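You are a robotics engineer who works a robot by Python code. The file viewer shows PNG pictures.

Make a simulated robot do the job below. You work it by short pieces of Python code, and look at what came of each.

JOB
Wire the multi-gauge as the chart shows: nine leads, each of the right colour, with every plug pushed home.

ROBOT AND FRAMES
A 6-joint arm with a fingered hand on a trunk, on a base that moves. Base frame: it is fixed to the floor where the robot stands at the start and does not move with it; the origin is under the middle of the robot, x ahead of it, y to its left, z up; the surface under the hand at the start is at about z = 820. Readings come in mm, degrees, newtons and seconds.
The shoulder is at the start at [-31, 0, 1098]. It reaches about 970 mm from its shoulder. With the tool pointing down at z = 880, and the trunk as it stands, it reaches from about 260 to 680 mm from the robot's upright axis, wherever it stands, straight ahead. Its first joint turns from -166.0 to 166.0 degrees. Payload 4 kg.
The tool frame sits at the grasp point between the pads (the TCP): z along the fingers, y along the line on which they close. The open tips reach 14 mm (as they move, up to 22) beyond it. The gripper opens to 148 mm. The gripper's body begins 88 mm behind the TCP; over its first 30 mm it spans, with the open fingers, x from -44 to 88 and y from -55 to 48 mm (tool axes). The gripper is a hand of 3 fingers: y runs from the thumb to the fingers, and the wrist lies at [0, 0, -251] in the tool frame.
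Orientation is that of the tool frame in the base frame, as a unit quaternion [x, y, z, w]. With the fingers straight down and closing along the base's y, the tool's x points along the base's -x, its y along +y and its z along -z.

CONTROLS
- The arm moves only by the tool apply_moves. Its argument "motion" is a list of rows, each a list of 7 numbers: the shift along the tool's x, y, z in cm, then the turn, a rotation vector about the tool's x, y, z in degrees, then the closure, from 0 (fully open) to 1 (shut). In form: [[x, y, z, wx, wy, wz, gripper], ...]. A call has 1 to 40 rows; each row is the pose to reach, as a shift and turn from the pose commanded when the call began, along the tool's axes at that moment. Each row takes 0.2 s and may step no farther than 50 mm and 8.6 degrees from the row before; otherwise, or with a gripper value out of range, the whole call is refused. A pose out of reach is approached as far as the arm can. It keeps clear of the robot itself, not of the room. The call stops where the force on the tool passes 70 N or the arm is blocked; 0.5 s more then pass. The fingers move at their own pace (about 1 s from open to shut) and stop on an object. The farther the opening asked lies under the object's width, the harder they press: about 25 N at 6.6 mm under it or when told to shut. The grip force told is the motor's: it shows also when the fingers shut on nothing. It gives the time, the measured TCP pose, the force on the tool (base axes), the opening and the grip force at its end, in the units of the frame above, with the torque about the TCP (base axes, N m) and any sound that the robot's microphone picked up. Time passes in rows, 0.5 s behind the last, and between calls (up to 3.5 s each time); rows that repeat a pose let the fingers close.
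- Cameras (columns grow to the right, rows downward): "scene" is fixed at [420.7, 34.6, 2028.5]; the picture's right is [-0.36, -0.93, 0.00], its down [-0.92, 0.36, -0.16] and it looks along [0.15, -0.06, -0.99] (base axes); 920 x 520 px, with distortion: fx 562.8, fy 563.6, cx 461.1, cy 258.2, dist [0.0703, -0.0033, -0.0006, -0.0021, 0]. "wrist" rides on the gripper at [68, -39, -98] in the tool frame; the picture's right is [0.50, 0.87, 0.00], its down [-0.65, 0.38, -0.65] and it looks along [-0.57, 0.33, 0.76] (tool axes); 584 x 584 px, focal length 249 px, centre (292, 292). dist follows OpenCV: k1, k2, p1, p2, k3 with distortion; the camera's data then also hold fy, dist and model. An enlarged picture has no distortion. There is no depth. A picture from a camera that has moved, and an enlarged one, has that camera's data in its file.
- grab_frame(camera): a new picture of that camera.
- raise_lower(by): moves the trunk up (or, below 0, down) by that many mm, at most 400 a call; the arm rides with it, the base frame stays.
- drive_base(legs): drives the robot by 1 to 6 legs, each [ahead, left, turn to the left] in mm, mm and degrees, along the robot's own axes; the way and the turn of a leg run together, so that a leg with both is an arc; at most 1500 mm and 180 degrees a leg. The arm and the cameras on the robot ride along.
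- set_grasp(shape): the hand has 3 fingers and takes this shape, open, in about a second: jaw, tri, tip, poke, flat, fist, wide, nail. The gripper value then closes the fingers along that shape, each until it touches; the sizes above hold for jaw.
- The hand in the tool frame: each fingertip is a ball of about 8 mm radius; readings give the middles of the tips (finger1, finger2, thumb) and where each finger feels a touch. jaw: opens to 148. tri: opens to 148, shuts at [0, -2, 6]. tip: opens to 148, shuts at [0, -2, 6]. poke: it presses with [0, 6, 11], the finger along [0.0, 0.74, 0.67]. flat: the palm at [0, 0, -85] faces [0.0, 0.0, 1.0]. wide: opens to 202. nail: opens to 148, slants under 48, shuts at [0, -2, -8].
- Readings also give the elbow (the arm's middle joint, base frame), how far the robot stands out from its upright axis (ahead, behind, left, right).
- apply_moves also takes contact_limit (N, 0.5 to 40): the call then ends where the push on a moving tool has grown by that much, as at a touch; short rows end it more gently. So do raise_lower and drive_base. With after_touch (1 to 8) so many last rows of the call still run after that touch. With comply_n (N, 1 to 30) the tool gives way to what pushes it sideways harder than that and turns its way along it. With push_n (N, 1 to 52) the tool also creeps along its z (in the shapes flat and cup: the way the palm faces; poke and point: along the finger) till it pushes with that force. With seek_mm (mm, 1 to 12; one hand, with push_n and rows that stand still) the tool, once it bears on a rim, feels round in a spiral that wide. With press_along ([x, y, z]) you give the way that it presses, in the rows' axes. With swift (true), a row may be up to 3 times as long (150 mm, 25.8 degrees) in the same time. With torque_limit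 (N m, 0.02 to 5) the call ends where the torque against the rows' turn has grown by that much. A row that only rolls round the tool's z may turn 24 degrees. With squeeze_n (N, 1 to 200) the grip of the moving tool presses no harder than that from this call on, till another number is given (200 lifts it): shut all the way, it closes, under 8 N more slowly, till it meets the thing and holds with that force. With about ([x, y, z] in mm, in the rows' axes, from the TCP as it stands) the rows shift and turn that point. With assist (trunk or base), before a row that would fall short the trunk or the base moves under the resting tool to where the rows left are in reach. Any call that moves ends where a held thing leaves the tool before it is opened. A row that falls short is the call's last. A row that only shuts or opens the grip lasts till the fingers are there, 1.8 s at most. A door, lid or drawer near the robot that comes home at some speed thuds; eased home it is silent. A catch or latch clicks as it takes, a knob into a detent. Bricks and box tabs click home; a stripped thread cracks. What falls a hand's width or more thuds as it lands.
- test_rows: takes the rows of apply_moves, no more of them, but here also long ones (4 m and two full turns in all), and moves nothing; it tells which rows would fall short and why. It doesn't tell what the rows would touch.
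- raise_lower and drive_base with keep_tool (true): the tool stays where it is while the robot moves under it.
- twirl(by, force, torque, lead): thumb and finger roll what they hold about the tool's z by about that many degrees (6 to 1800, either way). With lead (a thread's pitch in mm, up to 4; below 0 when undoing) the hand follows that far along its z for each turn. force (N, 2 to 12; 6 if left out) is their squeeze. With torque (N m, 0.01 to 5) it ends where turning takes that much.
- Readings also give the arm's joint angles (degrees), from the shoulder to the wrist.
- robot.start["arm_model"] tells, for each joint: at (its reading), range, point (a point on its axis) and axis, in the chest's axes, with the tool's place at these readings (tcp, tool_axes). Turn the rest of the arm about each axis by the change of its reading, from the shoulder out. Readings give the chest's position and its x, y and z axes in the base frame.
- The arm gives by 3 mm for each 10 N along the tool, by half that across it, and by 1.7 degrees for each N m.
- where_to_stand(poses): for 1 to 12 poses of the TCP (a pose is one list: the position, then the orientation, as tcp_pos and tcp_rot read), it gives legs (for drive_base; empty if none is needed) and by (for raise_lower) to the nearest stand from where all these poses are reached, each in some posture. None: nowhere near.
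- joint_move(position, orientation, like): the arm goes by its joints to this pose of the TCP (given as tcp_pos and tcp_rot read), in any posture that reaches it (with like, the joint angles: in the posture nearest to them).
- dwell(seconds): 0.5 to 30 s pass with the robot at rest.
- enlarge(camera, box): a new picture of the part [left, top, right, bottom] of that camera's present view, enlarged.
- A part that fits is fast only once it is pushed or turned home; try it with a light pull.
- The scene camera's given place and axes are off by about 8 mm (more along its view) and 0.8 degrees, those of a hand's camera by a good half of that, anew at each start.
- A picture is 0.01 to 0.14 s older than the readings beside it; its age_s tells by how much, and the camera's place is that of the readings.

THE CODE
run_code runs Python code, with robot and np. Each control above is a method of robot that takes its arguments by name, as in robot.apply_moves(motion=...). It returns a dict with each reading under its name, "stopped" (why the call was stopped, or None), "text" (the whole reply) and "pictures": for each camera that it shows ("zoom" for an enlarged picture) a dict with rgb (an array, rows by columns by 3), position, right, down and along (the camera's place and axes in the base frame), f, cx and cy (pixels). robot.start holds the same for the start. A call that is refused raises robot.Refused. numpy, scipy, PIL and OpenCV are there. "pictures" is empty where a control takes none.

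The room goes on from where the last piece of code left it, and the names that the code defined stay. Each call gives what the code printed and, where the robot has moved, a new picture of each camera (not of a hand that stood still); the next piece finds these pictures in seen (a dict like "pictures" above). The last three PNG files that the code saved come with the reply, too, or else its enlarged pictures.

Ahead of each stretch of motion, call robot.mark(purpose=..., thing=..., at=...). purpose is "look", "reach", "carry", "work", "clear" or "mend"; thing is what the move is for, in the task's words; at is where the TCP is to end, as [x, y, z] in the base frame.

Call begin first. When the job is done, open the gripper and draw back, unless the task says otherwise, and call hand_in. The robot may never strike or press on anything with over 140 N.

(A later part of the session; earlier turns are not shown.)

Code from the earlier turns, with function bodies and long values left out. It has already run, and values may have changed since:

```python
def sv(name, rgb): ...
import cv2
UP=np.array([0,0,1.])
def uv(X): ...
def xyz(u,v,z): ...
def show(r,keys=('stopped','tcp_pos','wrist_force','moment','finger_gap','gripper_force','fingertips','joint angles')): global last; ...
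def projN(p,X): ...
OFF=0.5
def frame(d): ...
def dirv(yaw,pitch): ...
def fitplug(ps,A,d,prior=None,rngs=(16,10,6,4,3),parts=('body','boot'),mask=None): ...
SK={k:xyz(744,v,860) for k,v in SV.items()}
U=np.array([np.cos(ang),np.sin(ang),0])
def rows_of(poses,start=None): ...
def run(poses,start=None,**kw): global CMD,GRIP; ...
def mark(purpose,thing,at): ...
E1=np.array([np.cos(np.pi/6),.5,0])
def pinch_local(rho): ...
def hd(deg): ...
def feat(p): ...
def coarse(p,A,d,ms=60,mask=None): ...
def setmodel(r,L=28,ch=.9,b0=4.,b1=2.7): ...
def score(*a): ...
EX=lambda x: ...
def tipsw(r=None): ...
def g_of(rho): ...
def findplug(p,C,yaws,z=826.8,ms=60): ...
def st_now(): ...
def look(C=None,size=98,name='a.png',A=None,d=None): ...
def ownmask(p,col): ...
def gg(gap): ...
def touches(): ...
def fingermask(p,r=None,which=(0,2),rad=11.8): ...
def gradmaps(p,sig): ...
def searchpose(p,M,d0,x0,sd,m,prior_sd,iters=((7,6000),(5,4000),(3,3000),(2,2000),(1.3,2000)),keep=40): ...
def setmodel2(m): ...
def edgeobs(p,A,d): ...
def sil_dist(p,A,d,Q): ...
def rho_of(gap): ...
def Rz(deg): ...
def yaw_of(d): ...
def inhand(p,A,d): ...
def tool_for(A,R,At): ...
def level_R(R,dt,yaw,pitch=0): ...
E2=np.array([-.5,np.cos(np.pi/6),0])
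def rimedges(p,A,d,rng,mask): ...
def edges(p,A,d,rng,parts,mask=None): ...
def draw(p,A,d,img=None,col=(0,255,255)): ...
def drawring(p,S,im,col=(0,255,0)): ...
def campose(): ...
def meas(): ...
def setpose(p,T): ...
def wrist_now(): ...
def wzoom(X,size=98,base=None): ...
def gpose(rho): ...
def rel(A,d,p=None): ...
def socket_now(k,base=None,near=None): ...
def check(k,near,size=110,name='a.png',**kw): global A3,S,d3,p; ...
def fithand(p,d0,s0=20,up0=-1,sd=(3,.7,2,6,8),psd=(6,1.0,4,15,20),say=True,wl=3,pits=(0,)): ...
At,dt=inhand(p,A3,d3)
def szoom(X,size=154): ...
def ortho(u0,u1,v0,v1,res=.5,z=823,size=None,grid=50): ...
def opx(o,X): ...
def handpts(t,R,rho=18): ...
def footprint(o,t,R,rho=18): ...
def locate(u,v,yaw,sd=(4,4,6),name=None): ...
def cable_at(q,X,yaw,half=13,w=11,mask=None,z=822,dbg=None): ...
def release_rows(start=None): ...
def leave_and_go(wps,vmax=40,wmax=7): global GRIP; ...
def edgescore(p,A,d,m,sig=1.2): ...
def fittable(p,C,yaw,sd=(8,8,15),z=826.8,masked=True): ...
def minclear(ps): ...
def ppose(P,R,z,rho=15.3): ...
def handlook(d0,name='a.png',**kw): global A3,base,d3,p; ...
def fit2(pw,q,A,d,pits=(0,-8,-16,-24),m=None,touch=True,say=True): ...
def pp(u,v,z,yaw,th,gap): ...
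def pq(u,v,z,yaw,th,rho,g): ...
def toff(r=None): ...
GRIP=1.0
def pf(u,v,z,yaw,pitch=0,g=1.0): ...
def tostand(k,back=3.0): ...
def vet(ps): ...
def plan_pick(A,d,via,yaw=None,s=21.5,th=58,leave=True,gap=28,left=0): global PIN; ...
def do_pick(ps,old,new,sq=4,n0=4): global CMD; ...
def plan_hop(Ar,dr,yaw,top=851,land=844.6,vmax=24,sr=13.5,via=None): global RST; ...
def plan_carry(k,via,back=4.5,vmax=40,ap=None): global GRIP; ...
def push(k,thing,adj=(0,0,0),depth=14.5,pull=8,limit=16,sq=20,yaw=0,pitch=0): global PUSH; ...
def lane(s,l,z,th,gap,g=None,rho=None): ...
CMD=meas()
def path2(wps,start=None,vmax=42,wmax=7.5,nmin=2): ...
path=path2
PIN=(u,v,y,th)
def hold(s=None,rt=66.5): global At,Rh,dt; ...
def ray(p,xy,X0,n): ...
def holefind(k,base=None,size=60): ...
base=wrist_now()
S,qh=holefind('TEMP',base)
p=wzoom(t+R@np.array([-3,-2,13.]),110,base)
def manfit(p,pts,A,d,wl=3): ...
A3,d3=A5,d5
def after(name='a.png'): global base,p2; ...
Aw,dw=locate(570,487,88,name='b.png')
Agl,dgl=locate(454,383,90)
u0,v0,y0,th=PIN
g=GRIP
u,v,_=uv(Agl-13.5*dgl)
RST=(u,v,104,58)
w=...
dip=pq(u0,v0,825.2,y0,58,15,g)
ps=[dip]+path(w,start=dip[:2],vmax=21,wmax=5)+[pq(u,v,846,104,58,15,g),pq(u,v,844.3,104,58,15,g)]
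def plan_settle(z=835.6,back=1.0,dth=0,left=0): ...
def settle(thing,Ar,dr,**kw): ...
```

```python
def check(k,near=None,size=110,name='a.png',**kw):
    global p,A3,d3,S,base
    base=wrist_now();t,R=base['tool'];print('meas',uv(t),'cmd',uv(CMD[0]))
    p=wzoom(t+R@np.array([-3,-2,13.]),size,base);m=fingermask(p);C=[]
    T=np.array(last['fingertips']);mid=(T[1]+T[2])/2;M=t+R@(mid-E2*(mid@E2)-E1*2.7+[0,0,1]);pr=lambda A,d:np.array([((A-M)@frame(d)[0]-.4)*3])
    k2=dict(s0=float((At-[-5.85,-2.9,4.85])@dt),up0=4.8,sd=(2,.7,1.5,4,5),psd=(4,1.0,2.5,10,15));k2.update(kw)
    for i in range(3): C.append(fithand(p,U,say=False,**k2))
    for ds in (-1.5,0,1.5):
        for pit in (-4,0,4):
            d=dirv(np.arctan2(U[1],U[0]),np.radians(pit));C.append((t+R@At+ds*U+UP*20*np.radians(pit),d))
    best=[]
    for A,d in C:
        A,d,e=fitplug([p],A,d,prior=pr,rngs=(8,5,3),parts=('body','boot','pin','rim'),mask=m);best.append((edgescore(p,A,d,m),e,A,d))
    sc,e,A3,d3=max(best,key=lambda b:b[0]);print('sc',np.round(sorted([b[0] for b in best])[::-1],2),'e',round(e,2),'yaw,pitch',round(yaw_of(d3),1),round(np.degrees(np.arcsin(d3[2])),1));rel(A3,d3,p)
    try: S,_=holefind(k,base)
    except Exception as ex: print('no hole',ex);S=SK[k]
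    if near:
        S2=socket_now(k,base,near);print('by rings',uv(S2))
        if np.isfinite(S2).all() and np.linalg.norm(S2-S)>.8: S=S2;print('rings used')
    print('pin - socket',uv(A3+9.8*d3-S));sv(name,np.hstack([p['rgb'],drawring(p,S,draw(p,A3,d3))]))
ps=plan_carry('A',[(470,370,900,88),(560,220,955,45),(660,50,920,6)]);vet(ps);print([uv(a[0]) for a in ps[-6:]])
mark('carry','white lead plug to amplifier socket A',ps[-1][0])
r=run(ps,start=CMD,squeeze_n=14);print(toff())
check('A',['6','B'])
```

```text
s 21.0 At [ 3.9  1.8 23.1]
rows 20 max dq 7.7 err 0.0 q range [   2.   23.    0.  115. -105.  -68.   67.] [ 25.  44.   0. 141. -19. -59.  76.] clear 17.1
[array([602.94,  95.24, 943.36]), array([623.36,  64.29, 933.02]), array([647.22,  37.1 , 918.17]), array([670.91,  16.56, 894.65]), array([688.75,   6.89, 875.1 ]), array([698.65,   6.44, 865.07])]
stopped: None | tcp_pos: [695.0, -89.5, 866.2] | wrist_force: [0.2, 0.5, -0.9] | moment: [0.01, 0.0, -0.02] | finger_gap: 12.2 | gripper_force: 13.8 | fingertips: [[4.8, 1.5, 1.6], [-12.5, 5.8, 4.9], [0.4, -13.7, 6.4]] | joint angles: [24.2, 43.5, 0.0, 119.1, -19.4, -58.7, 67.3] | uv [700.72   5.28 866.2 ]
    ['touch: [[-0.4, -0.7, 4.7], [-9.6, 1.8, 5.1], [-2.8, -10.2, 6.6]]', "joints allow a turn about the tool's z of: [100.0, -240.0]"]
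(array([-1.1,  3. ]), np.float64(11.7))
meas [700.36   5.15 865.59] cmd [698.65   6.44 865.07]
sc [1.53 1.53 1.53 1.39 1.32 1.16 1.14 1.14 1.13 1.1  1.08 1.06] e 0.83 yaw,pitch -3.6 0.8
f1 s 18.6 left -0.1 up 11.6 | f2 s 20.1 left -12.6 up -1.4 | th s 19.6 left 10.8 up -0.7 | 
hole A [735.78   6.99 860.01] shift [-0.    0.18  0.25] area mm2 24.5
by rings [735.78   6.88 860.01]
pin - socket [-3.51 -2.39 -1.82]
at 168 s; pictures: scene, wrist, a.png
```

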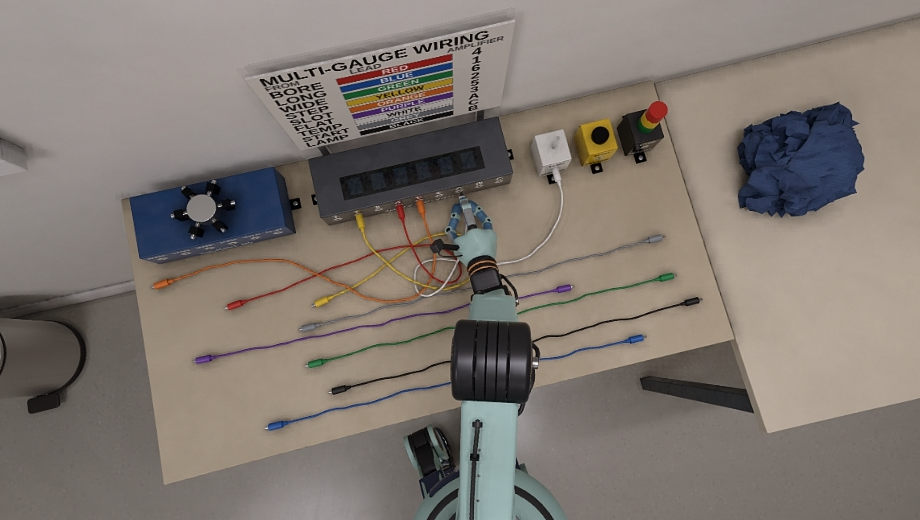

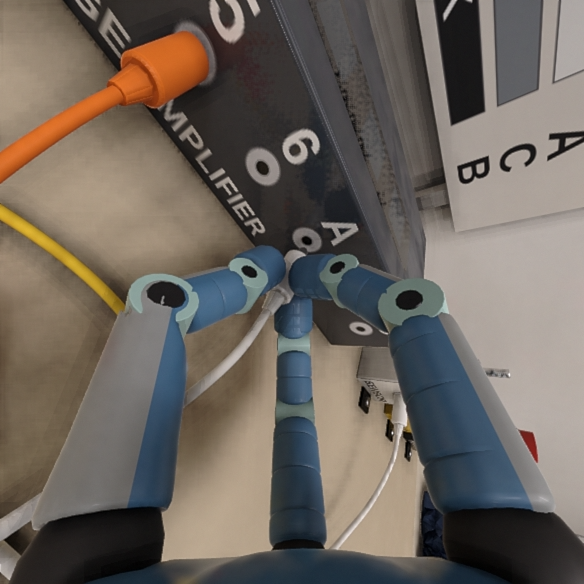

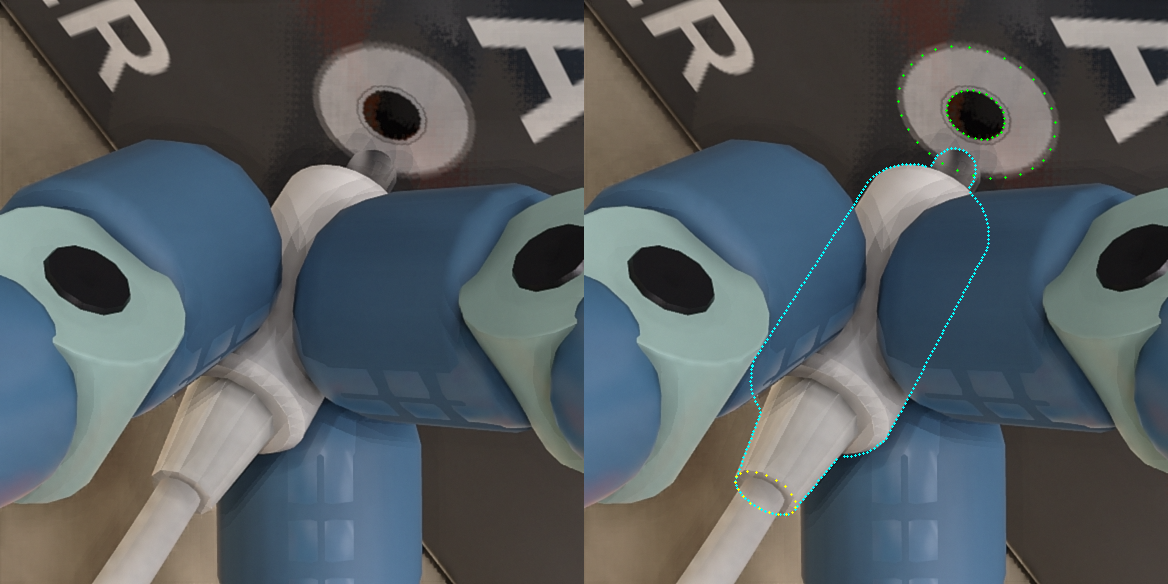

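```python
r=push('A','white lead plug, press into amplifier socket A',adj=(0,0,-.4),pull=7.2,sq=16)
after()
o=ortho(300,800,-490,730,res=.8);sv('map.png',o['im'])
```

```text
stopped: None | tcp_pos: [705.3, -89.3, 867.0] | wrist_force: [5.5, -2.9, 0.7] | moment: [-0.03, -0.1, -0.05] | finger_gap: 12.1 | gripper_force: 16.4 | fingertips: [[5.5, 2.2, 3.5], [-11.8, 7.1, 5.2], [-0.2, -12.7, 5.3]] | joint angles: [25.3, 43.8, 0.0, 116.4, -25.2, -56.8, 69.5] | uv [710.9    6.87 867.  ]
    ['mean force: [5.03, -2.4, 1.31]', 'touch: [[1.0, -0.2, 6.6], [-9.7, 2.8, 5.0], [-2.5, -9.4, 5.6]]', "joints allow a turn about the tool's z of: [100.0, -240.0]", 'heard: snap']
force uvz [ 5.84 -2.13  0.7 ] (array([0.6, 1.5]), np.float64(11.5))
pin - socket [7.45 0.99 1.1 ] e 0.83 meas-cmd [1.96 0.1  0.38]
at 172 s; pictures: scene, wrist, a.png, map.png
```

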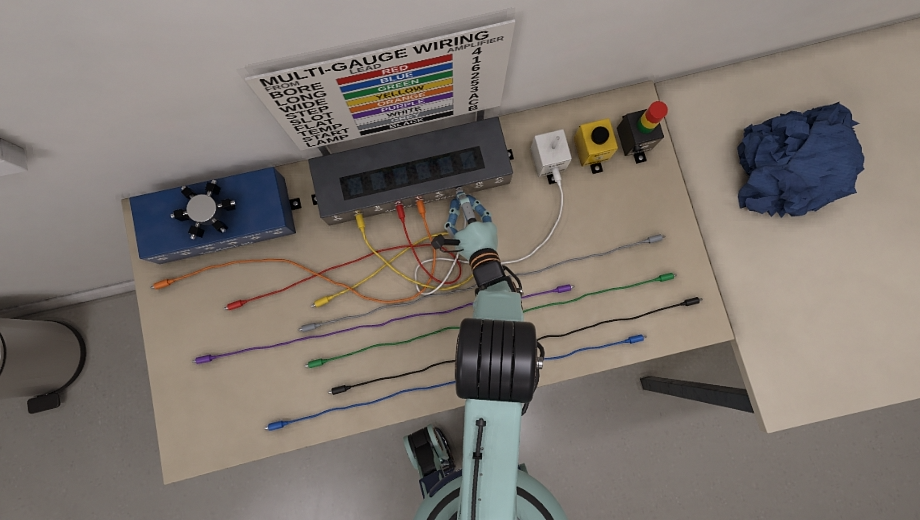

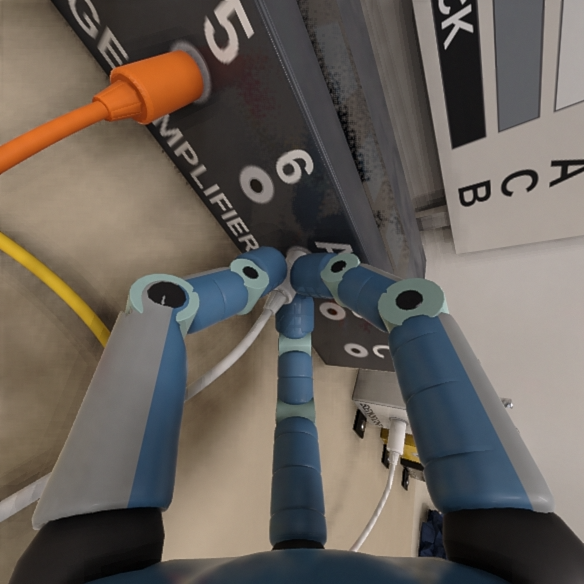

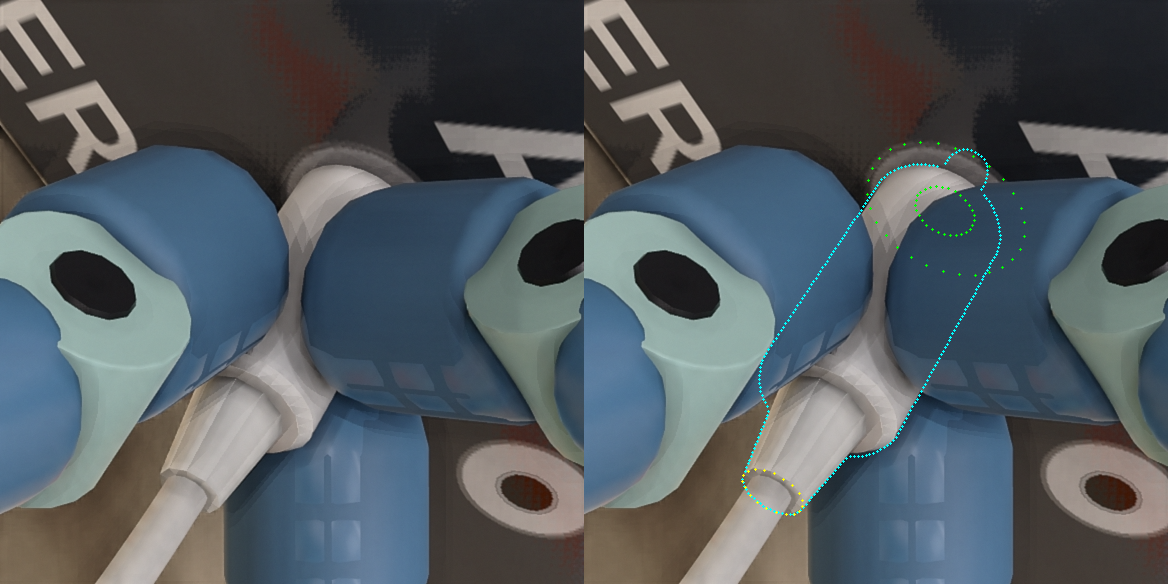

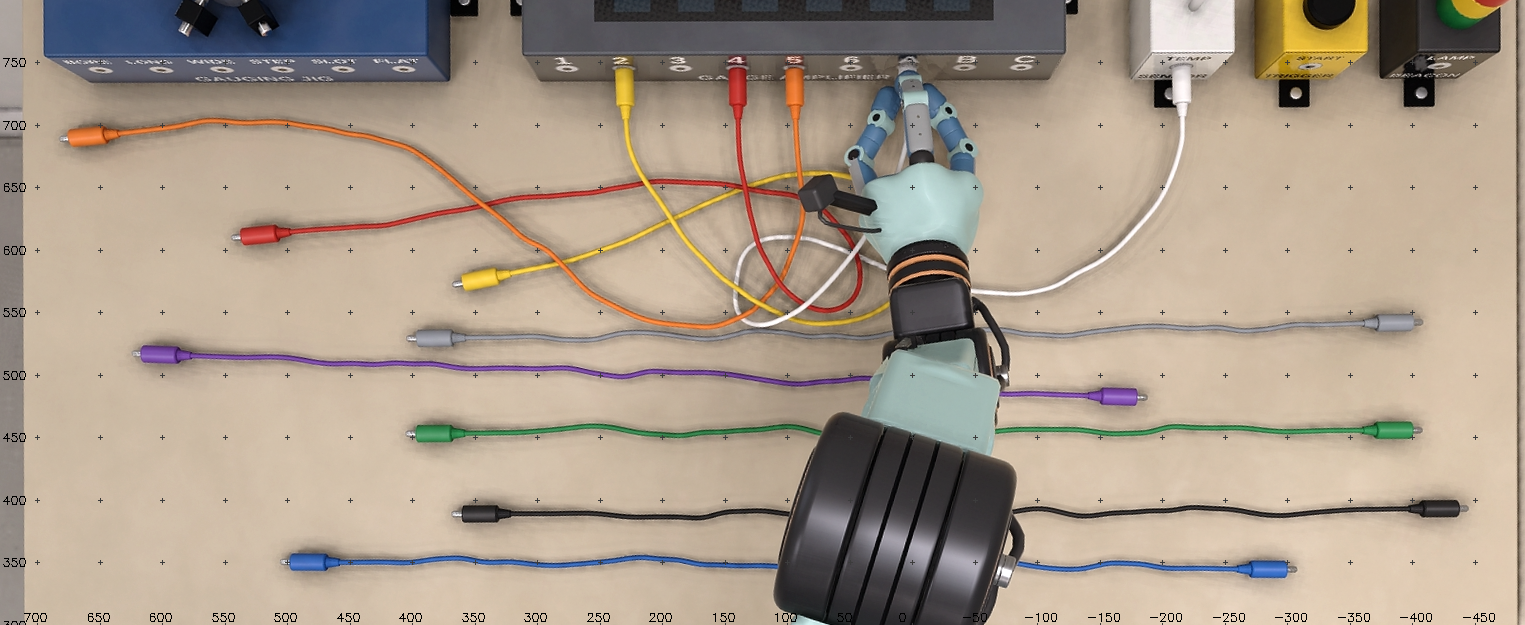

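```python
def plugclear(ps,plugs):
    m=1e9
    for t,R,g in ps:
        H=handpts(t,R,rho_of(148*(1-g)) if g<.9 else 15);C=np.array([c for c,_ in H]);rr=np.array([r_ for _,r_ in H])
        for A,d in plugs:
            s=np.clip((A-C)@d,0,28);m=min(m,(np.linalg.norm(C-(A-s[:,None]*d),axis=1)-rr-7).min())
    return round(float(m),1)
Ae,de=locate(530,382,90,name='b.png');Agl,dgl=locate(454,383,90);Ayl,dyl=locate(578,345,101)
for hy,th in ((90,58),(84,56),(82,56),(82,58)):
    ps=plan_pick(Ae,de,[pp(620,90,925,20,58,29),pp(540,290,900,72,57,27)],yaw=hy,th=th,gap=26);print(hy,th,plugclear(ps,[(Ayl,dyl)]))
```

```text
plug front [529.52 394.95 826.8 ] yaw 90.8 sc 2.26 e 0.42
plug front [453.44 395.48 826.8 ] yaw 90.4 sc 3.39 e 0.64
plug front [573.93 358.38 826.8 ] yaw 101.3 sc 3.37 e 0.45
90 58 -4.3
84 56 -0.7
82 56 0.4
82 58 0.2
at 172 s; pictures: b.png
```

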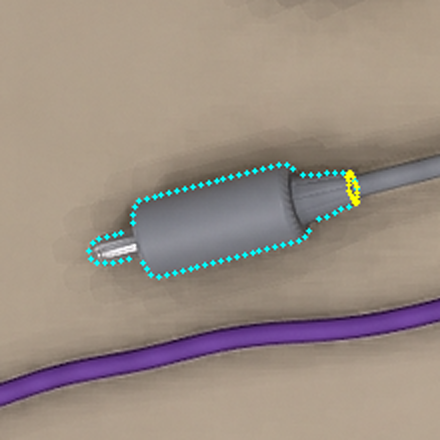

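```python
ps=plan_pick(Ayl,dyl,[pp(640,80,925,22,58,29),pp(588,260,900,82,56,27)],th=55.5,gap=27);vet(ps)
r=do_pick(ps,'white lead plug in amplifier socket A','yellow lead, other plug')
handlook(dyl,s0=21,up0=1)
o=ortho(500,790,-240,260,res=.5,z=860);sv('b.png',o['im'])
```

```text
rows 26 max dq 8.8 err 0.0 q range [   7.   26.    0.   93. -117.  -68.   69.] [ 27.  50.   0. 128. -25. -48.  94.] clear 1.9
stopped: None | tcp_pos: [690.7, -86.7, 890.3] | wrist_force: [-1.2, -0.7, 0.4] | moment: [-0.02, 0.02, -0.04] | finger_gap: 29.2 | gripper_force: 0.0 | fingertips: [[18.7, 10.2, 5.5], [-19.9, 12.1, 6.2], [-0.1, -22.7, 6.2]] | joint angles: [26.1, 39.7, 0.0, 120.3, -26.3, -56.4, 70.0] | uv [696.08   7.48 890.3 ]
    ["joints allow a turn about the tool's z of: [100.0, -240.0]"]
stopped: None | tcp_pos: [617.0, 255.6, 838.0] | wrist_force: [-0.3, 0.1, 1.3] | moment: [-0.01, 0.02, 0.01] | finger_gap: 16.4 | gripper_force: 2.7 | fingertips: [[9.8, 5.1, 4.1], [-11.5, 9.5, 4.4], [-0.1, -15.0, 5.2]] | joint angles: [6.8, 49.4, 0.0, 92.7, -115.8, -66.0, 91.3] | uv [576.78 336.67 838.  ]
    ['touch: [-, [-9.3, 1.7, 5.2], [-4.1, -11.9, 7.6]]', "joints allow a turn about the tool's z of: [80.0, -260.0]"]
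(array([3.6, 7.3]), np.float64(13.5))
meas [577.15 336.89 837.63] cmd [578.29 336.61 836.48]
fit sc [2.24] e 0.8 pin [570.65 364.9  827.9 ] yaw,pitch [101.37  -1.22] s,left,up [19.27  0.85  1.67]
f1 s 9.7 left -0.3 up 16.1 | f2 s 18.3 left -14.8 up 2.3 | th s 19.0 left 12.1 up -0.1 |
at 178 s; pictures: scene, wrist, a.png, b.png
```

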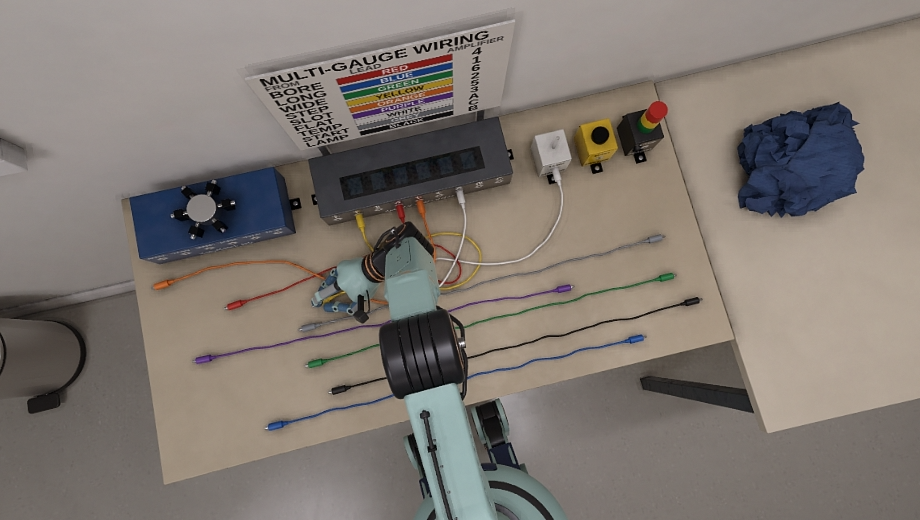

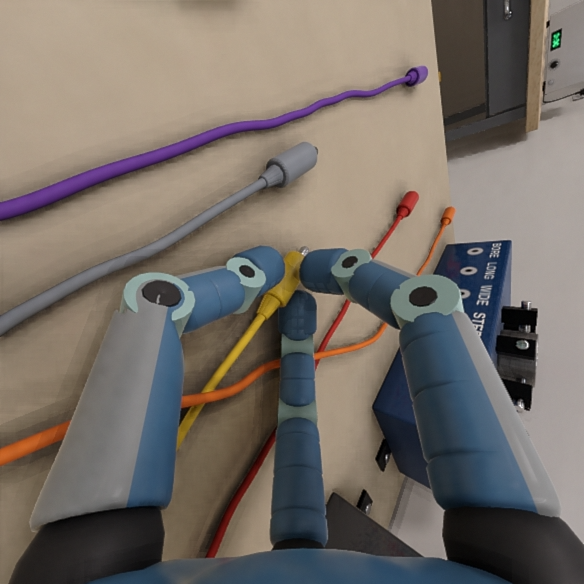

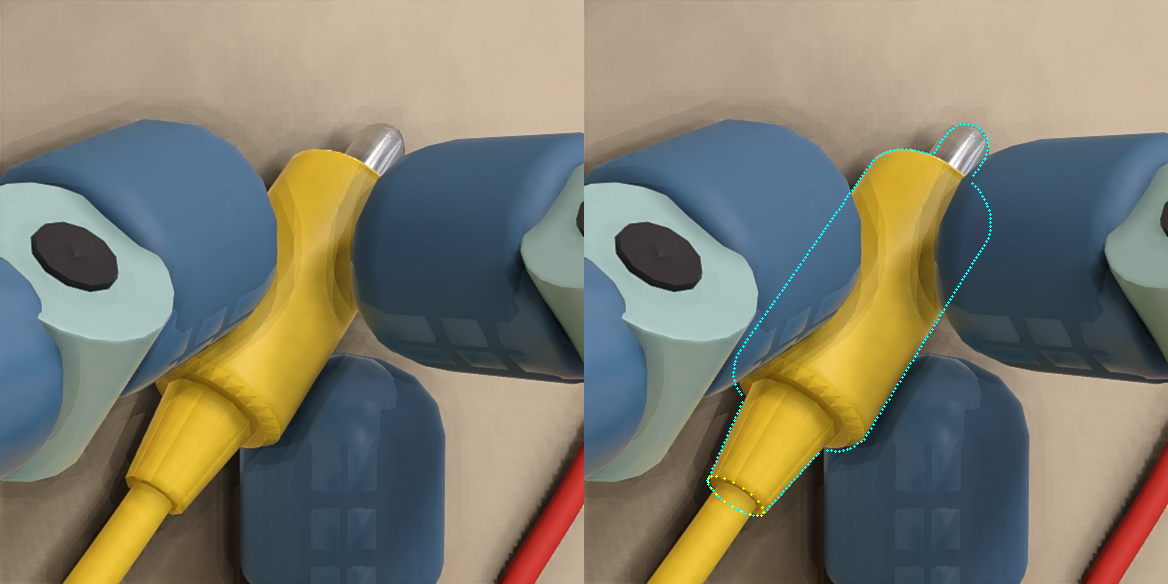

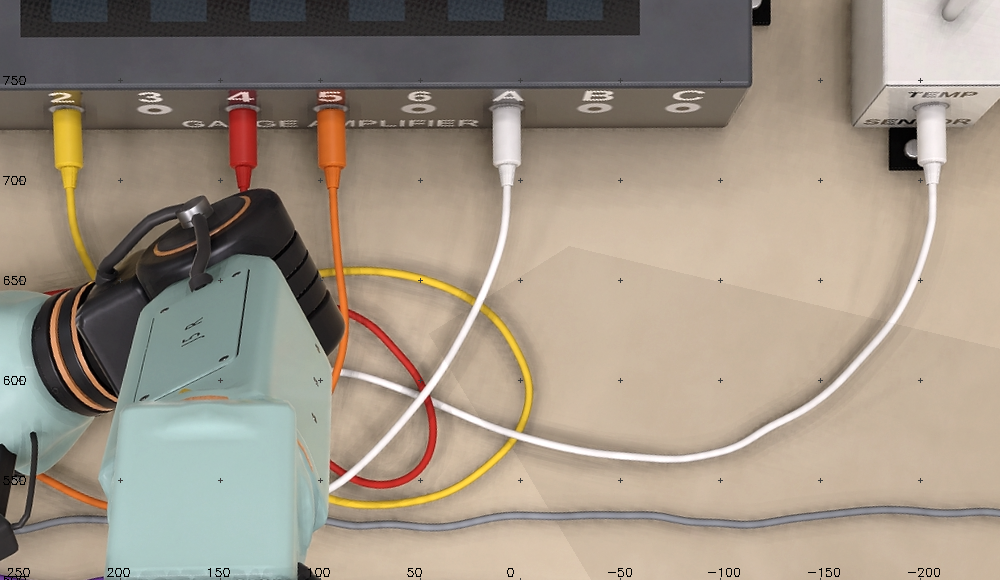

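```python
def hop(thing,rest,Ar,dr,yaw,ps=None,sq=4,**kw):
    ps=ps or plan_hop(Ar,dr,yaw,**kw);vet(ps)
    mark('carry',thing+', rest it on the '+rest+' for a deeper grip',ps[-1][0])
    r=run(ps,start=CMD,squeeze_n=sq);print(toff())
    if r['stopped'] or toff()[1]<10.3: raise RuntimeError('lost')
    handlook(hd(yaw),name='b.png',s0=20,up0=1,pits=(0,6),sd=(3,.7,2,7,6))
    sv('b.png',np.hstack([p['rgb'],draw(p,Ar,dr,draw(p,A3,d3),(255,0,255))]))
    T=tipsw();t,R=p['tool'];M=t+R@np.mean(last['fingertips'][1:],0);s=(A3-M)@d3;P=A3-s*d3
    e=(Ar-P)@frame(dr)[0]*np.sign(dr@d3);e2=(Ar-(CMD[0]+CMD[1]@pinch_local(15)))@frame(dr)[0]*np.sign(dr@d3)
    print('rest is to the left by',round(e,1),round(e2,1),'s',round(s,1));return e,s
e,s=hop('yellow lead plug','grey plug',Ae,de,101,top=850,land=844.3,vmax=20)
settle('yellow lead plug',Ae,de,z=835.4,left=float(np.clip(e*.6,-1.5,1.5)),dth=4,back=float(np.clip(21-s,0,2.5)))
```

```text
rows 8 max dq 2.8 err 0.0 q range [   2.   43.    0.   93. -116.  -66.   87.] [   7.   49.    0.  104. -110.  -61.   92.] clear 92.6
stopped: None | tcp_pos: [574.1, 305.7, 856.1] | wrist_force: [0.6, -0.5, -0.2] | moment: [-0.01, 0.02, -0.03] | finger_gap: 14.9 | gripper_force: 4.2 | fingertips: [[9.1, 6.0, 4.6], [-11.5, 9.5, 4.4], [-0.1, -15.0, 5.2]] | joint angles: [1.8, 43.2, 0.0, 104.2, -109.9, -61.3, 87.1] | uv [527.5  380.51 856.1 ]
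    ['touch: [-, [-10.4, 1.8, 5.5], [-3.6, -9.4, 7.4]]', "joints allow a turn about the tool's z of: [80.0, -260.0]"]
(array([5.4, 2.9]), np.float64(13.5))
meas [527.45 380.63 854.93] cmd [529.84 380.77 853.88]
fit sc [2.3 2.3] e 0.58 pin [520.08 409.25 845.7 ] yaw,pitch [103.61   1.71] s,left,up [20.14  0.4   0.66]
f1 s 9.4 left -1.4 up 16.2 | f2 s 19.5 left -14.4 up 3.3 | th s 19.3 left 12.5 up 0.9 | 
rest is to the left by -2.8 -0.0 s 19.4
stopped: None | tcp_pos: [577.2, 303.3, 847.4] | wrist_force: [-0.2, -0.5, 3.5] | moment: [0.02, 0.02, -0.01] | finger_gap: 14.6 | gripper_force: 2.3 | fingertips: [[10.5, 5.9, 4.5], [-10.1, 10.1, 4.5], [0.1, -13.6, 5.7]] | joint angles: [3.1, 46.3, 0.0, 102.7, -107.9, -64.7, 84.1] | uv [530.9  378.55 847.4 ]
    ['touch: [-, [-8.8, 4.2, 4.8], [-4.3, -13.1, 11.4]]', "joints allow a turn about the tool's z of: [80.0, -250.0]"]
(array([ 4.1, 11.5]), np.float64(12.9))
meas [531.02 378.28 847.21] cmd [531.75 378.81 844.91]
fit sc [2.3  2.28] e 0.57 pin [524.11 407.49 843.1 ] yaw,pitch [103.52   6.63] s,left,up [19.46 -0.01  2.44]
f1 s 8.7 left -0.1 up 14.4 | f2 s 18.7 left -13.8 up 2.0 | th s 18.6 left 11.8 up -1.4 |
at 181 s; pictures: scene, wrist, b.png, a.png
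```

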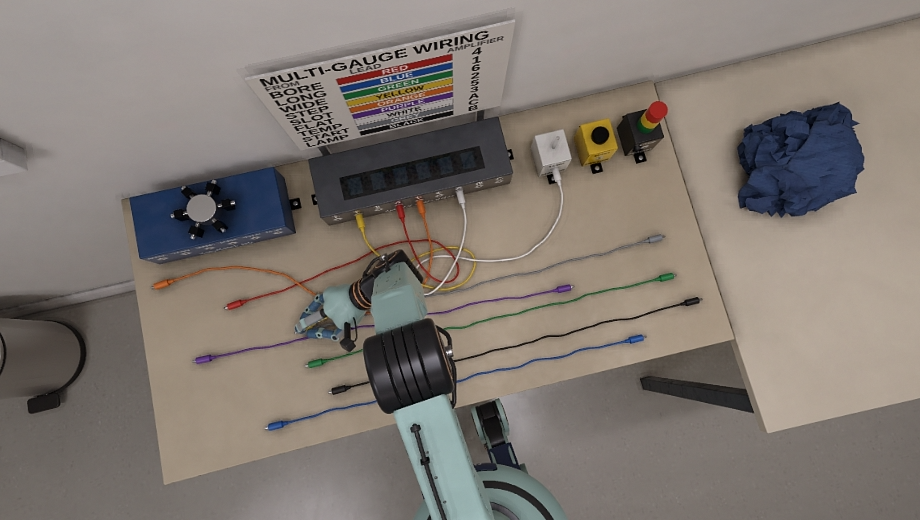

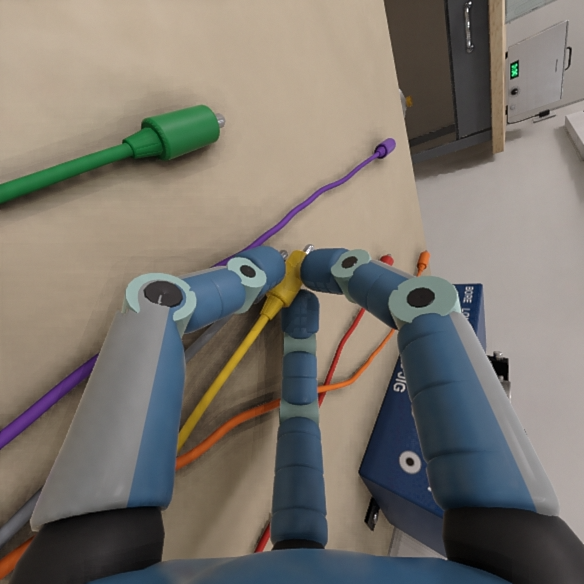

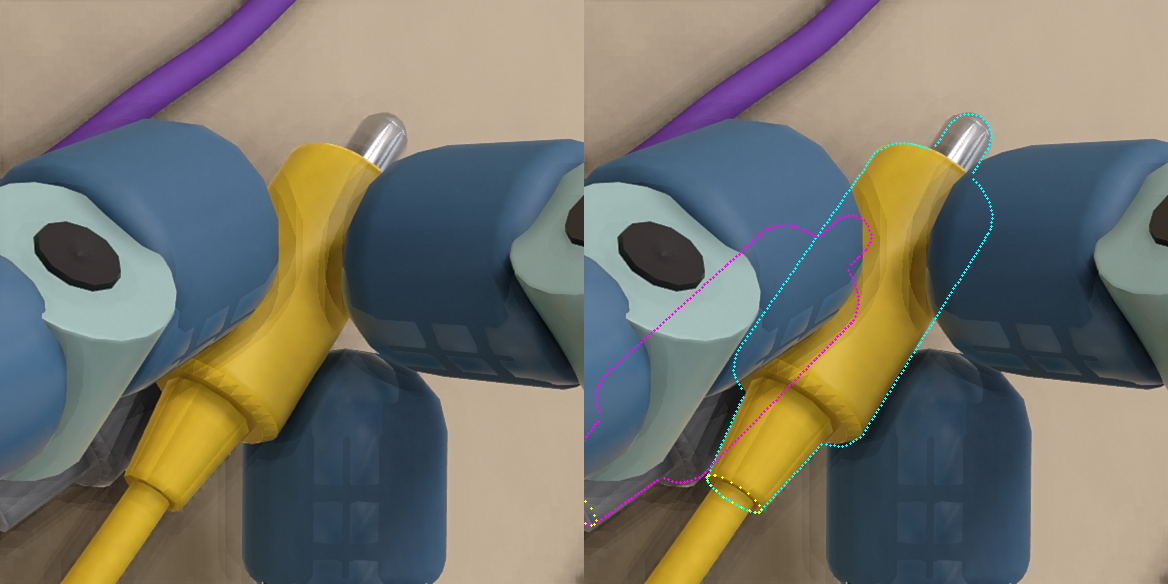

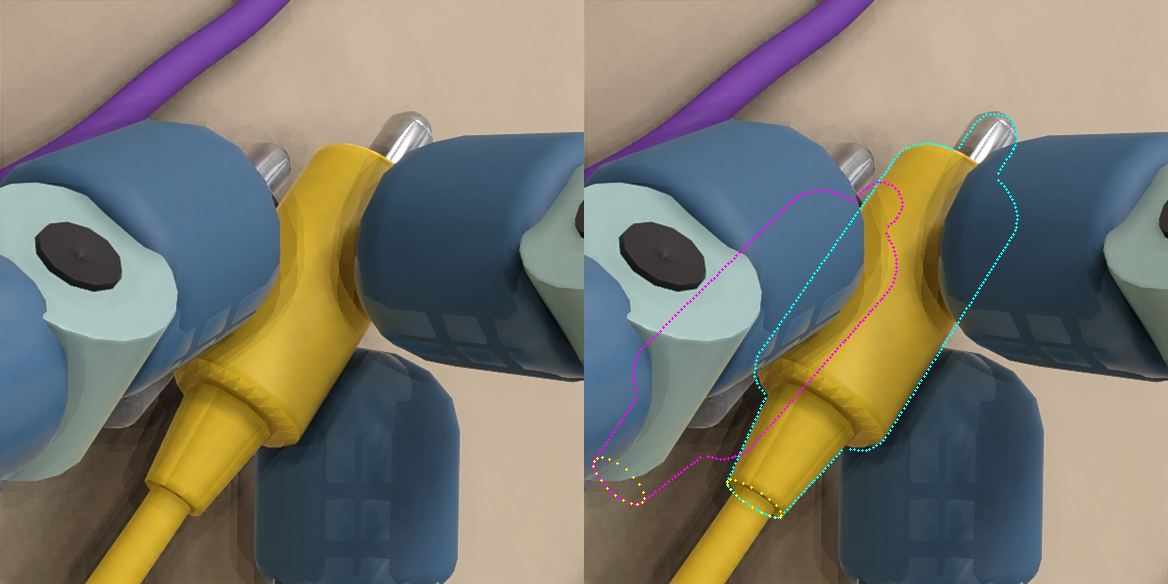

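```python
def restfit(p,A,d,mask_held=True,rng=8):
    "lateral place of the lower plug, from what shows of it past the fingers and the held plug"
    m0=fingermask(p,which=(0,1,2));hm=np.zeros(p['rgb'].shape[:2],np.uint8)
    for s_ in np.linspace(-8,60,50):
        X=A3-s_*d3;r_=(7.6 if 0<=s_<=28 else 4.8 if 28<s_<38 else 3)*p['f']/((X-p['position'])@p['along']);c=projN(p,X)[0];cv2.circle(hm,(int(c[0]),int(c[1])),int(r_),1,-1)
    m=lambda P:m0(P)&(hm[np.clip(P[:,1].astype(int),0,583),np.clip(P[:,0].astype(int),0,583)]==0)
    a=frame(d)[0];out=[]
    for l in np.arange(-rng,rng+.1,.4):
        for ds in np.arange(-3,3.1,1):
            for dy in (-4,0,4):
                d_=Rz(dy)@d;A_=A-14*d+14*d_+a*l+ds*d;out.append((edgescore(p,A_,d_,m,2)-.002*(ds*ds+dy*dy/4),l,ds,dy,A_,d_))
    out.sort(key=lambda b:-b[0]);print([np.round(b[:4],2).tolist() for b in out[:4]]);return out[0][4:]
Ae2,de2=restfit(p,Ae,de)
print(uv(Ae2),yaw_of(de2),uv(ray(p,np.array([275,150])+OFF,Ae,UP)))
sv('a.png',draw(p,Ae2,de2,None,(255,0,255)));print('held pinch',uv(A3-19*d3))
```

```text
[[1.39, 4.0, -1.0, -4.0], [1.38, 6.0, -1.0, 0.0], [1.38, 6.0, -3.0, 0.0], [1.38, 5.2, -1.0, 4.0]]
[526.51 393.87 826.8 ] 86.78689459730529 [522.98 402.92 826.8 ]
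held pinch [530.8  379.67 839.78]
at 181 s; pictures: a.png
```

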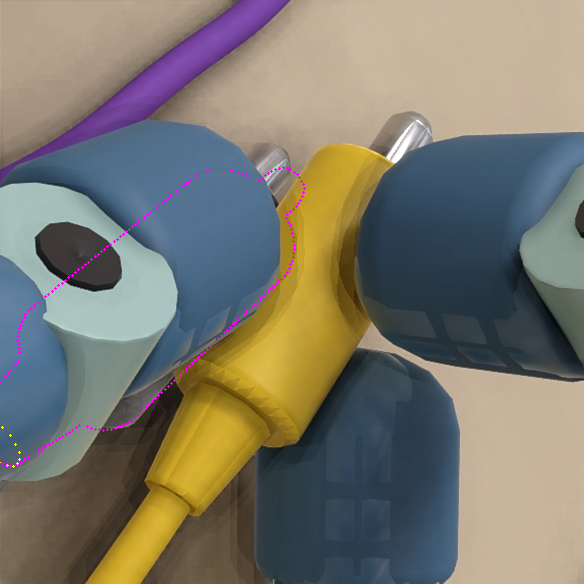

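```python
u0,v0,z0=uv(CMD[0]+CMD[1]@pinch_local(15));g=GRIP;print(u0,v0,z0)
u,v=u0-7.9,v0+1;RST=(u,v,105,55)
ps=[pq(u0,v0,840,101,59,15,g),pq(u0-2,v0,845,102,57.5,15,g),pq(u+.5,v,846,105,55,15,g),pq(u,v,843,105,55,15,g)]
mark('mend','yellow lead plug, centre it on the grey plug again',ps[-1][0])
r=run(ps,start=CMD,squeeze_n=3);print(toff())
handlook(hd(107),s0=19.5,up0=2.5,pits=(0,6))
Ae2,de2=xyz(523.2,394.6,826.8),hd(93.5)
sv('a.png',np.hstack([p['rgb'],draw(p,Ae2,de2,draw(p,A3,d3),(255,0,255))]));print('held pinch',uv(A3-19*d3))
```

```text
531.4880146234171 380.14524063126066 835.4
stopped: None | tcp_pos: [568.3, 307.0, 854.3] | wrist_force: [-0.4, 0.7, -0.4] | moment: [0.03, 0.0, 0.0] | finger_gap: 14.8 | gripper_force: 2.7 | fingertips: [[8.8, 5.4, 4.5], [-12.4, 8.0, 4.8], [0.3, -14.4, 6.4]] | joint angles: [1.5, 43.7, 0.0, 102.9, -113.1, -62.3, 87.4] | uv [521.58 381.01 854.3 ]
    ['touch: [-, [-9.4, 2.5, 5.6], [-3.8, -9.7, 6.7]]', "joints allow a turn about the tool's z of: [80.0, -260.0]"]
(array([1.3, 2.6]), np.float64(12.9))
meas [522.06 380.81 853.5 ] cmd [523.75 380.55 852.59]
fit sc [2.27 2.27] e 0.58 pin [514.42 409.24 844.74] yaw,pitch [103.76   2.23] s,left,up [19.75  0.69  1.69]
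f1 s 9.5 left -0.7 up 15.4 | f2 s 19.2 left -13.8 up 1.7 | th s 18.6 left 12.0 up 0.5 | 
held pinch [521.26 381.29 843.62]
at 182 s; pictures: scene, wrist, a.png
```

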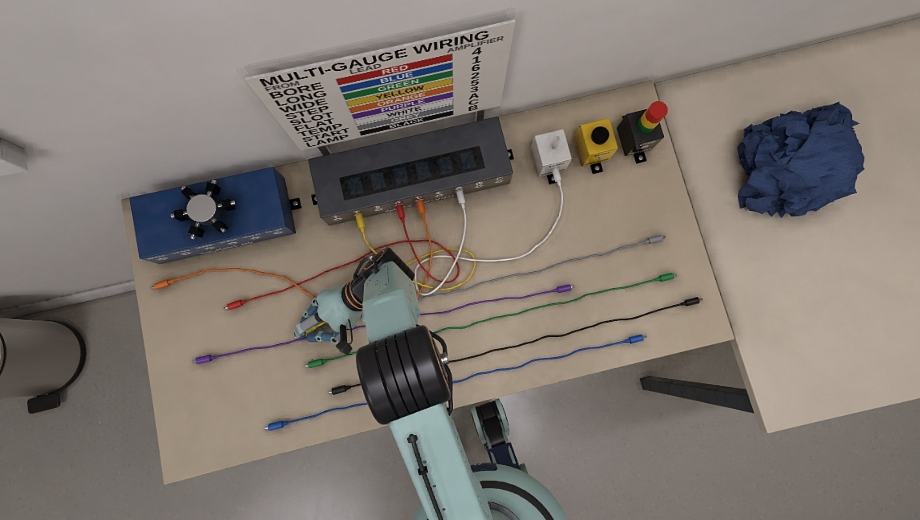

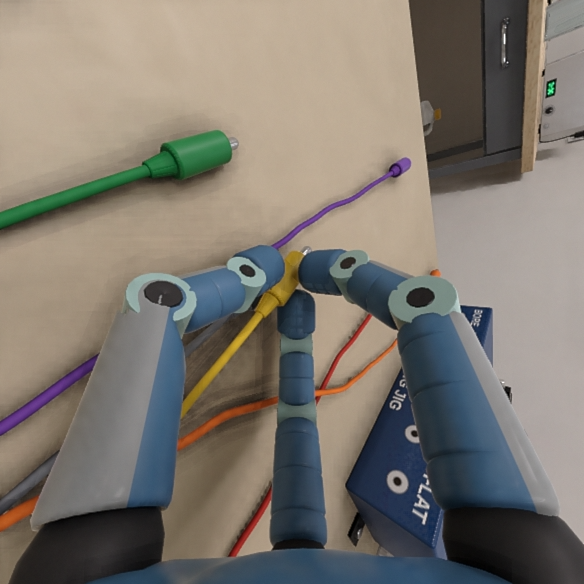

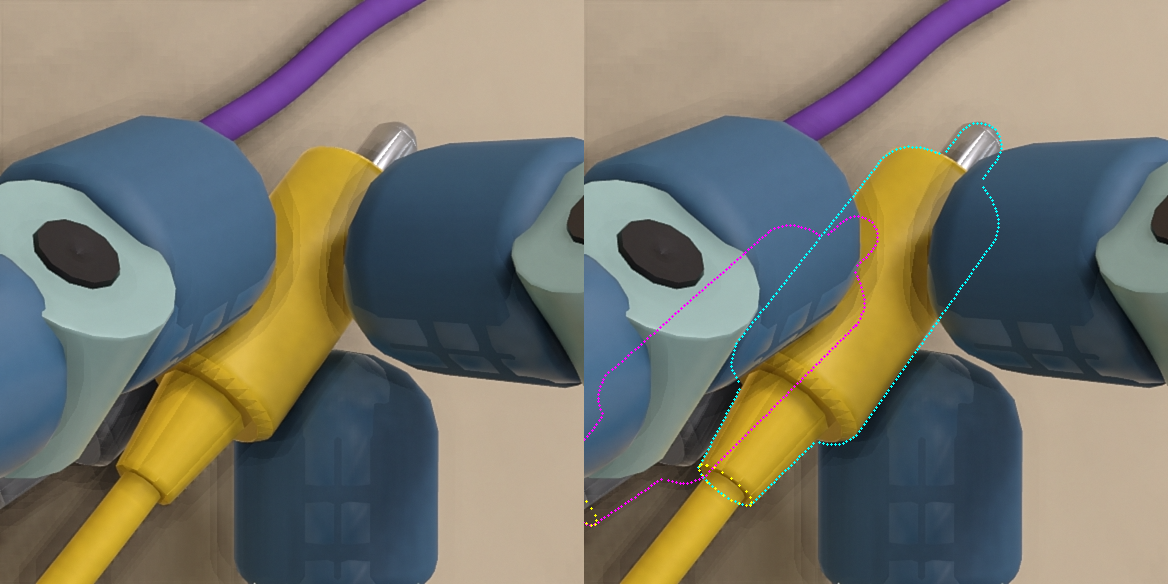

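```python
u,v,_,_=RST;g=GRIP;u-=1.6;RST=(u,v,115,55)
ps=[pq(u+.5,v,843,110,55,15,g),pq(u,v,842,115,55,15,g)]+[pq(u,v,z,115,55,15,g) for z in (839.5,837,835.4)]
mark('work','yellow lead plug, slide the fingers lower on it',ps[-1][0])
r=run(ps,start=CMD,squeeze_n=1.6);print(toff())
handlook(hd(114),s0=19.5,up0=4.5,sd=(3,.7,2.5,6,6),pits=(0,6))
Ae2,de2=xyz(521.4,394.6,826.8),hd(93.5)
sv('a.png',np.hstack([p['rgb'],draw(p,Ae2,de2,draw(p,A3,d3),(255,0,255))]));print('held pinch',uv(A3-19*d3))
```

```text
stopped: None | tcp_pos: [566.7, 305.9, 848.3] | wrist_force: [0.0, 0.6, 2.1] | moment: [0.0, -0.01, -0.01] | finger_gap: 13.8 | gripper_force: 1.8 | fingertips: [[10.3, 5.1, 4.9], [-11.7, 9.8, 4.5], [0.3, -14.4, 6.4]] | joint angles: [0.6, 47.4, 0.0, 94.9, -122.5, -67.9, 89.4] | uv [520.14 379.71 848.3 ]
    ['touch: [-, [-9.4, 3.7, 10.0], [-2.3, -8.4, 6.4]]', "joints allow a turn about the tool's z of: [80.0, -260.0]"]
(array([ 6.6, -1.4]), np.float64(13.5))
meas [520.19 379.01 846.76] cmd [522.25 380.59 844.99]
fit sc [2.45 2.46] e 0.83 pin [506.14 405.81 840.16] yaw,pitch [115.83  -3.04] s,left,up [19.9   1.    5.88]
f1 s 10.5 left -0.3 up 12.2 | f2 s 19.8 left -15.3 up -1.8 | th s 18.8 left 11.6 up -4.3 | 
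held pinch [518.67 379.92 841.69]
at 184 s; pictures: scene, wrist, a.png
```

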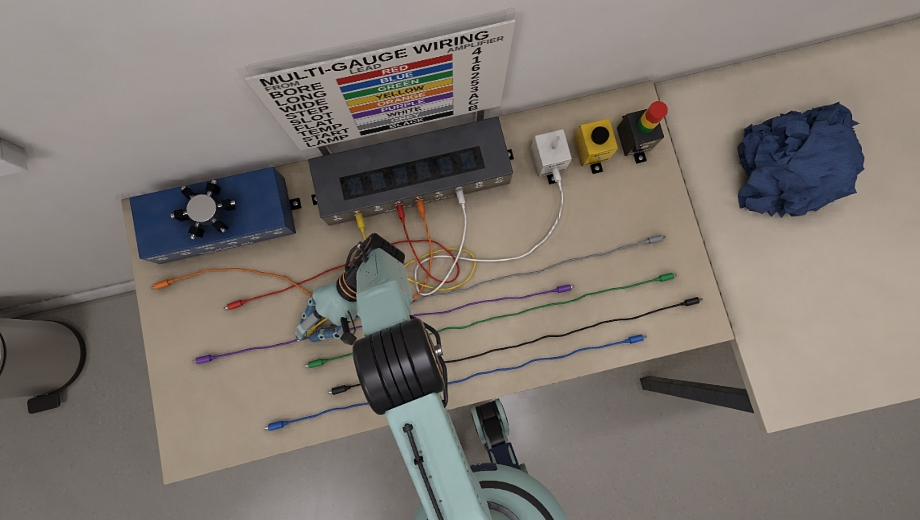

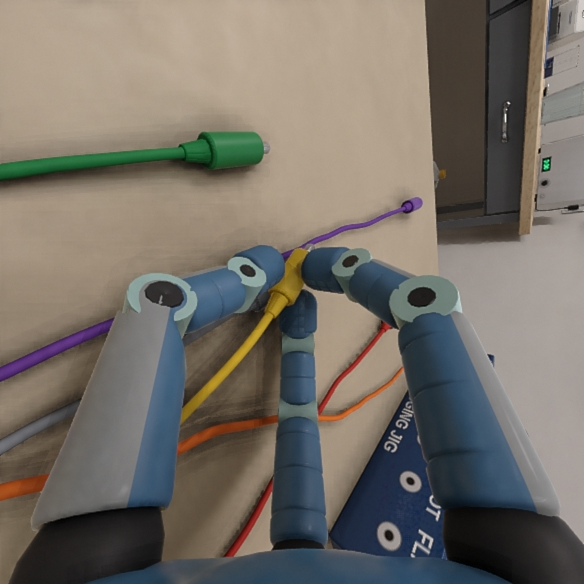

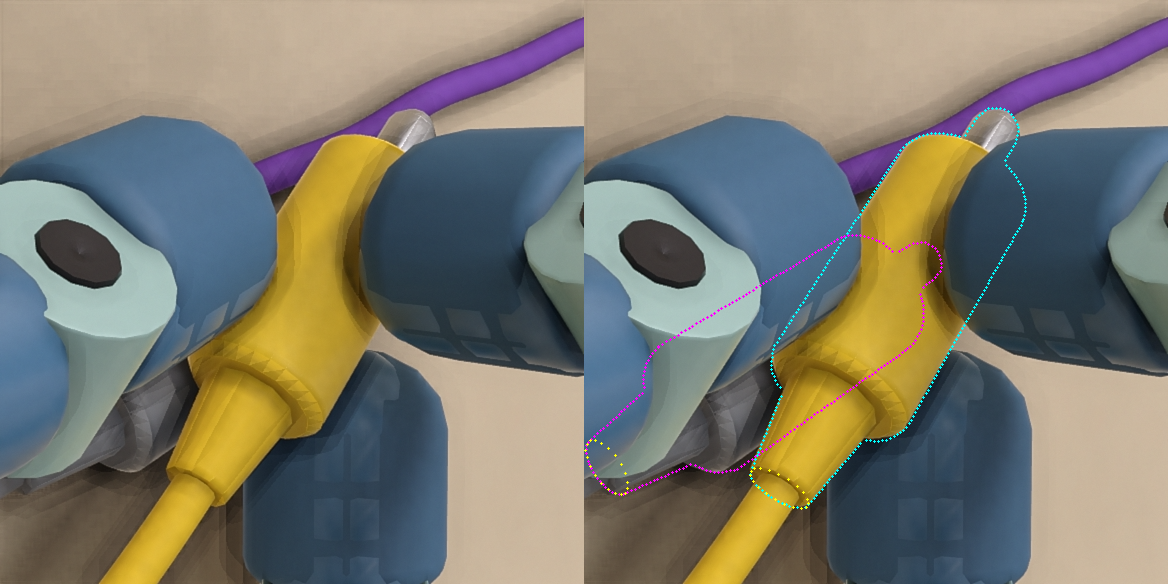

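```python
ps=plan_carry('STEP',[(535,430,876,90),(590,478,886,48),(670,493,878,8)]);vet(ps);print([uv(a[0]) for a in ps[-6:]])
mark('carry','yellow lead plug to the STEP socket',ps[-1][0])
r=run(ps,start=CMD,squeeze_n=13);print(toff())
check('STEP',['WIDE','LONG'])
```

```text
s 20.1 At [ 3.5  1.6 22.2]
rows 21 max dq 12.2 err 0.0 q range [ -36.   38.    0.   93. -123.  -69.   33.] [  2.  52.   0. 126.  55. -52.  91.] clear 16.5
[array([607.79, 478.92, 888.91]), array([621.05, 483.69, 887.17]), array([637.89, 487.86, 884.81]), array([662.68, 490.64, 880.74]), array([688.05, 491.27, 873.61]), array([698.17, 491.31, 865.07])]
stopped: None | tcp_pos: [757.0, 393.5, 866.6] | wrist_force: [-0.2, 0.2, 0.0] | moment: [0.01, -0.01, 0.02] | finger_gap: 13.3 | gripper_force: 13.1 | fingertips: [[5.9, 3.6, 3.0], [-10.5, 7.1, 3.6], [-0.7, -12.0, 4.5]] | joint angles: [-34.6, 52.1, 0.0, 93.7, 54.6, -52.1, 33.0] | uv [696.85 492.23 866.6 ]
    ['touch: [[2.1, 1.3, 5.2], [-8.6, 3.2, 3.6], [-2.2, -10.0, 4.7]]', "joints allow a turn about the tool's z of: [140.0, -200.0]"]
(array([0.9, 2. ]), np.float64(10.7))
meas [697.3  492.24 865.54] cmd [698.17 491.31 865.07]
sc [2.07 2.06 2.06 2.06 2.05 2.03 2.03 2.02 2.02 1.55 1.54 1.41] e 0.68 yaw,pitch 1.1 -1.4
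f1 s 15.7 left -1.0 up 11.1 | f2 s 20.0 left -12.2 up -0.7 | th s 19.3 left 9.3 up -2.0 | 
hole STEP [734.38 491.23 859.65] shift [ 0.   -0.46 -0.1 ] area mm2 24.8
by rings [734.38 491.17 859.64]
pin - socket [-6.35  2.37 -0.67]
at 188 s; pictures: scene, wrist, a.png
```

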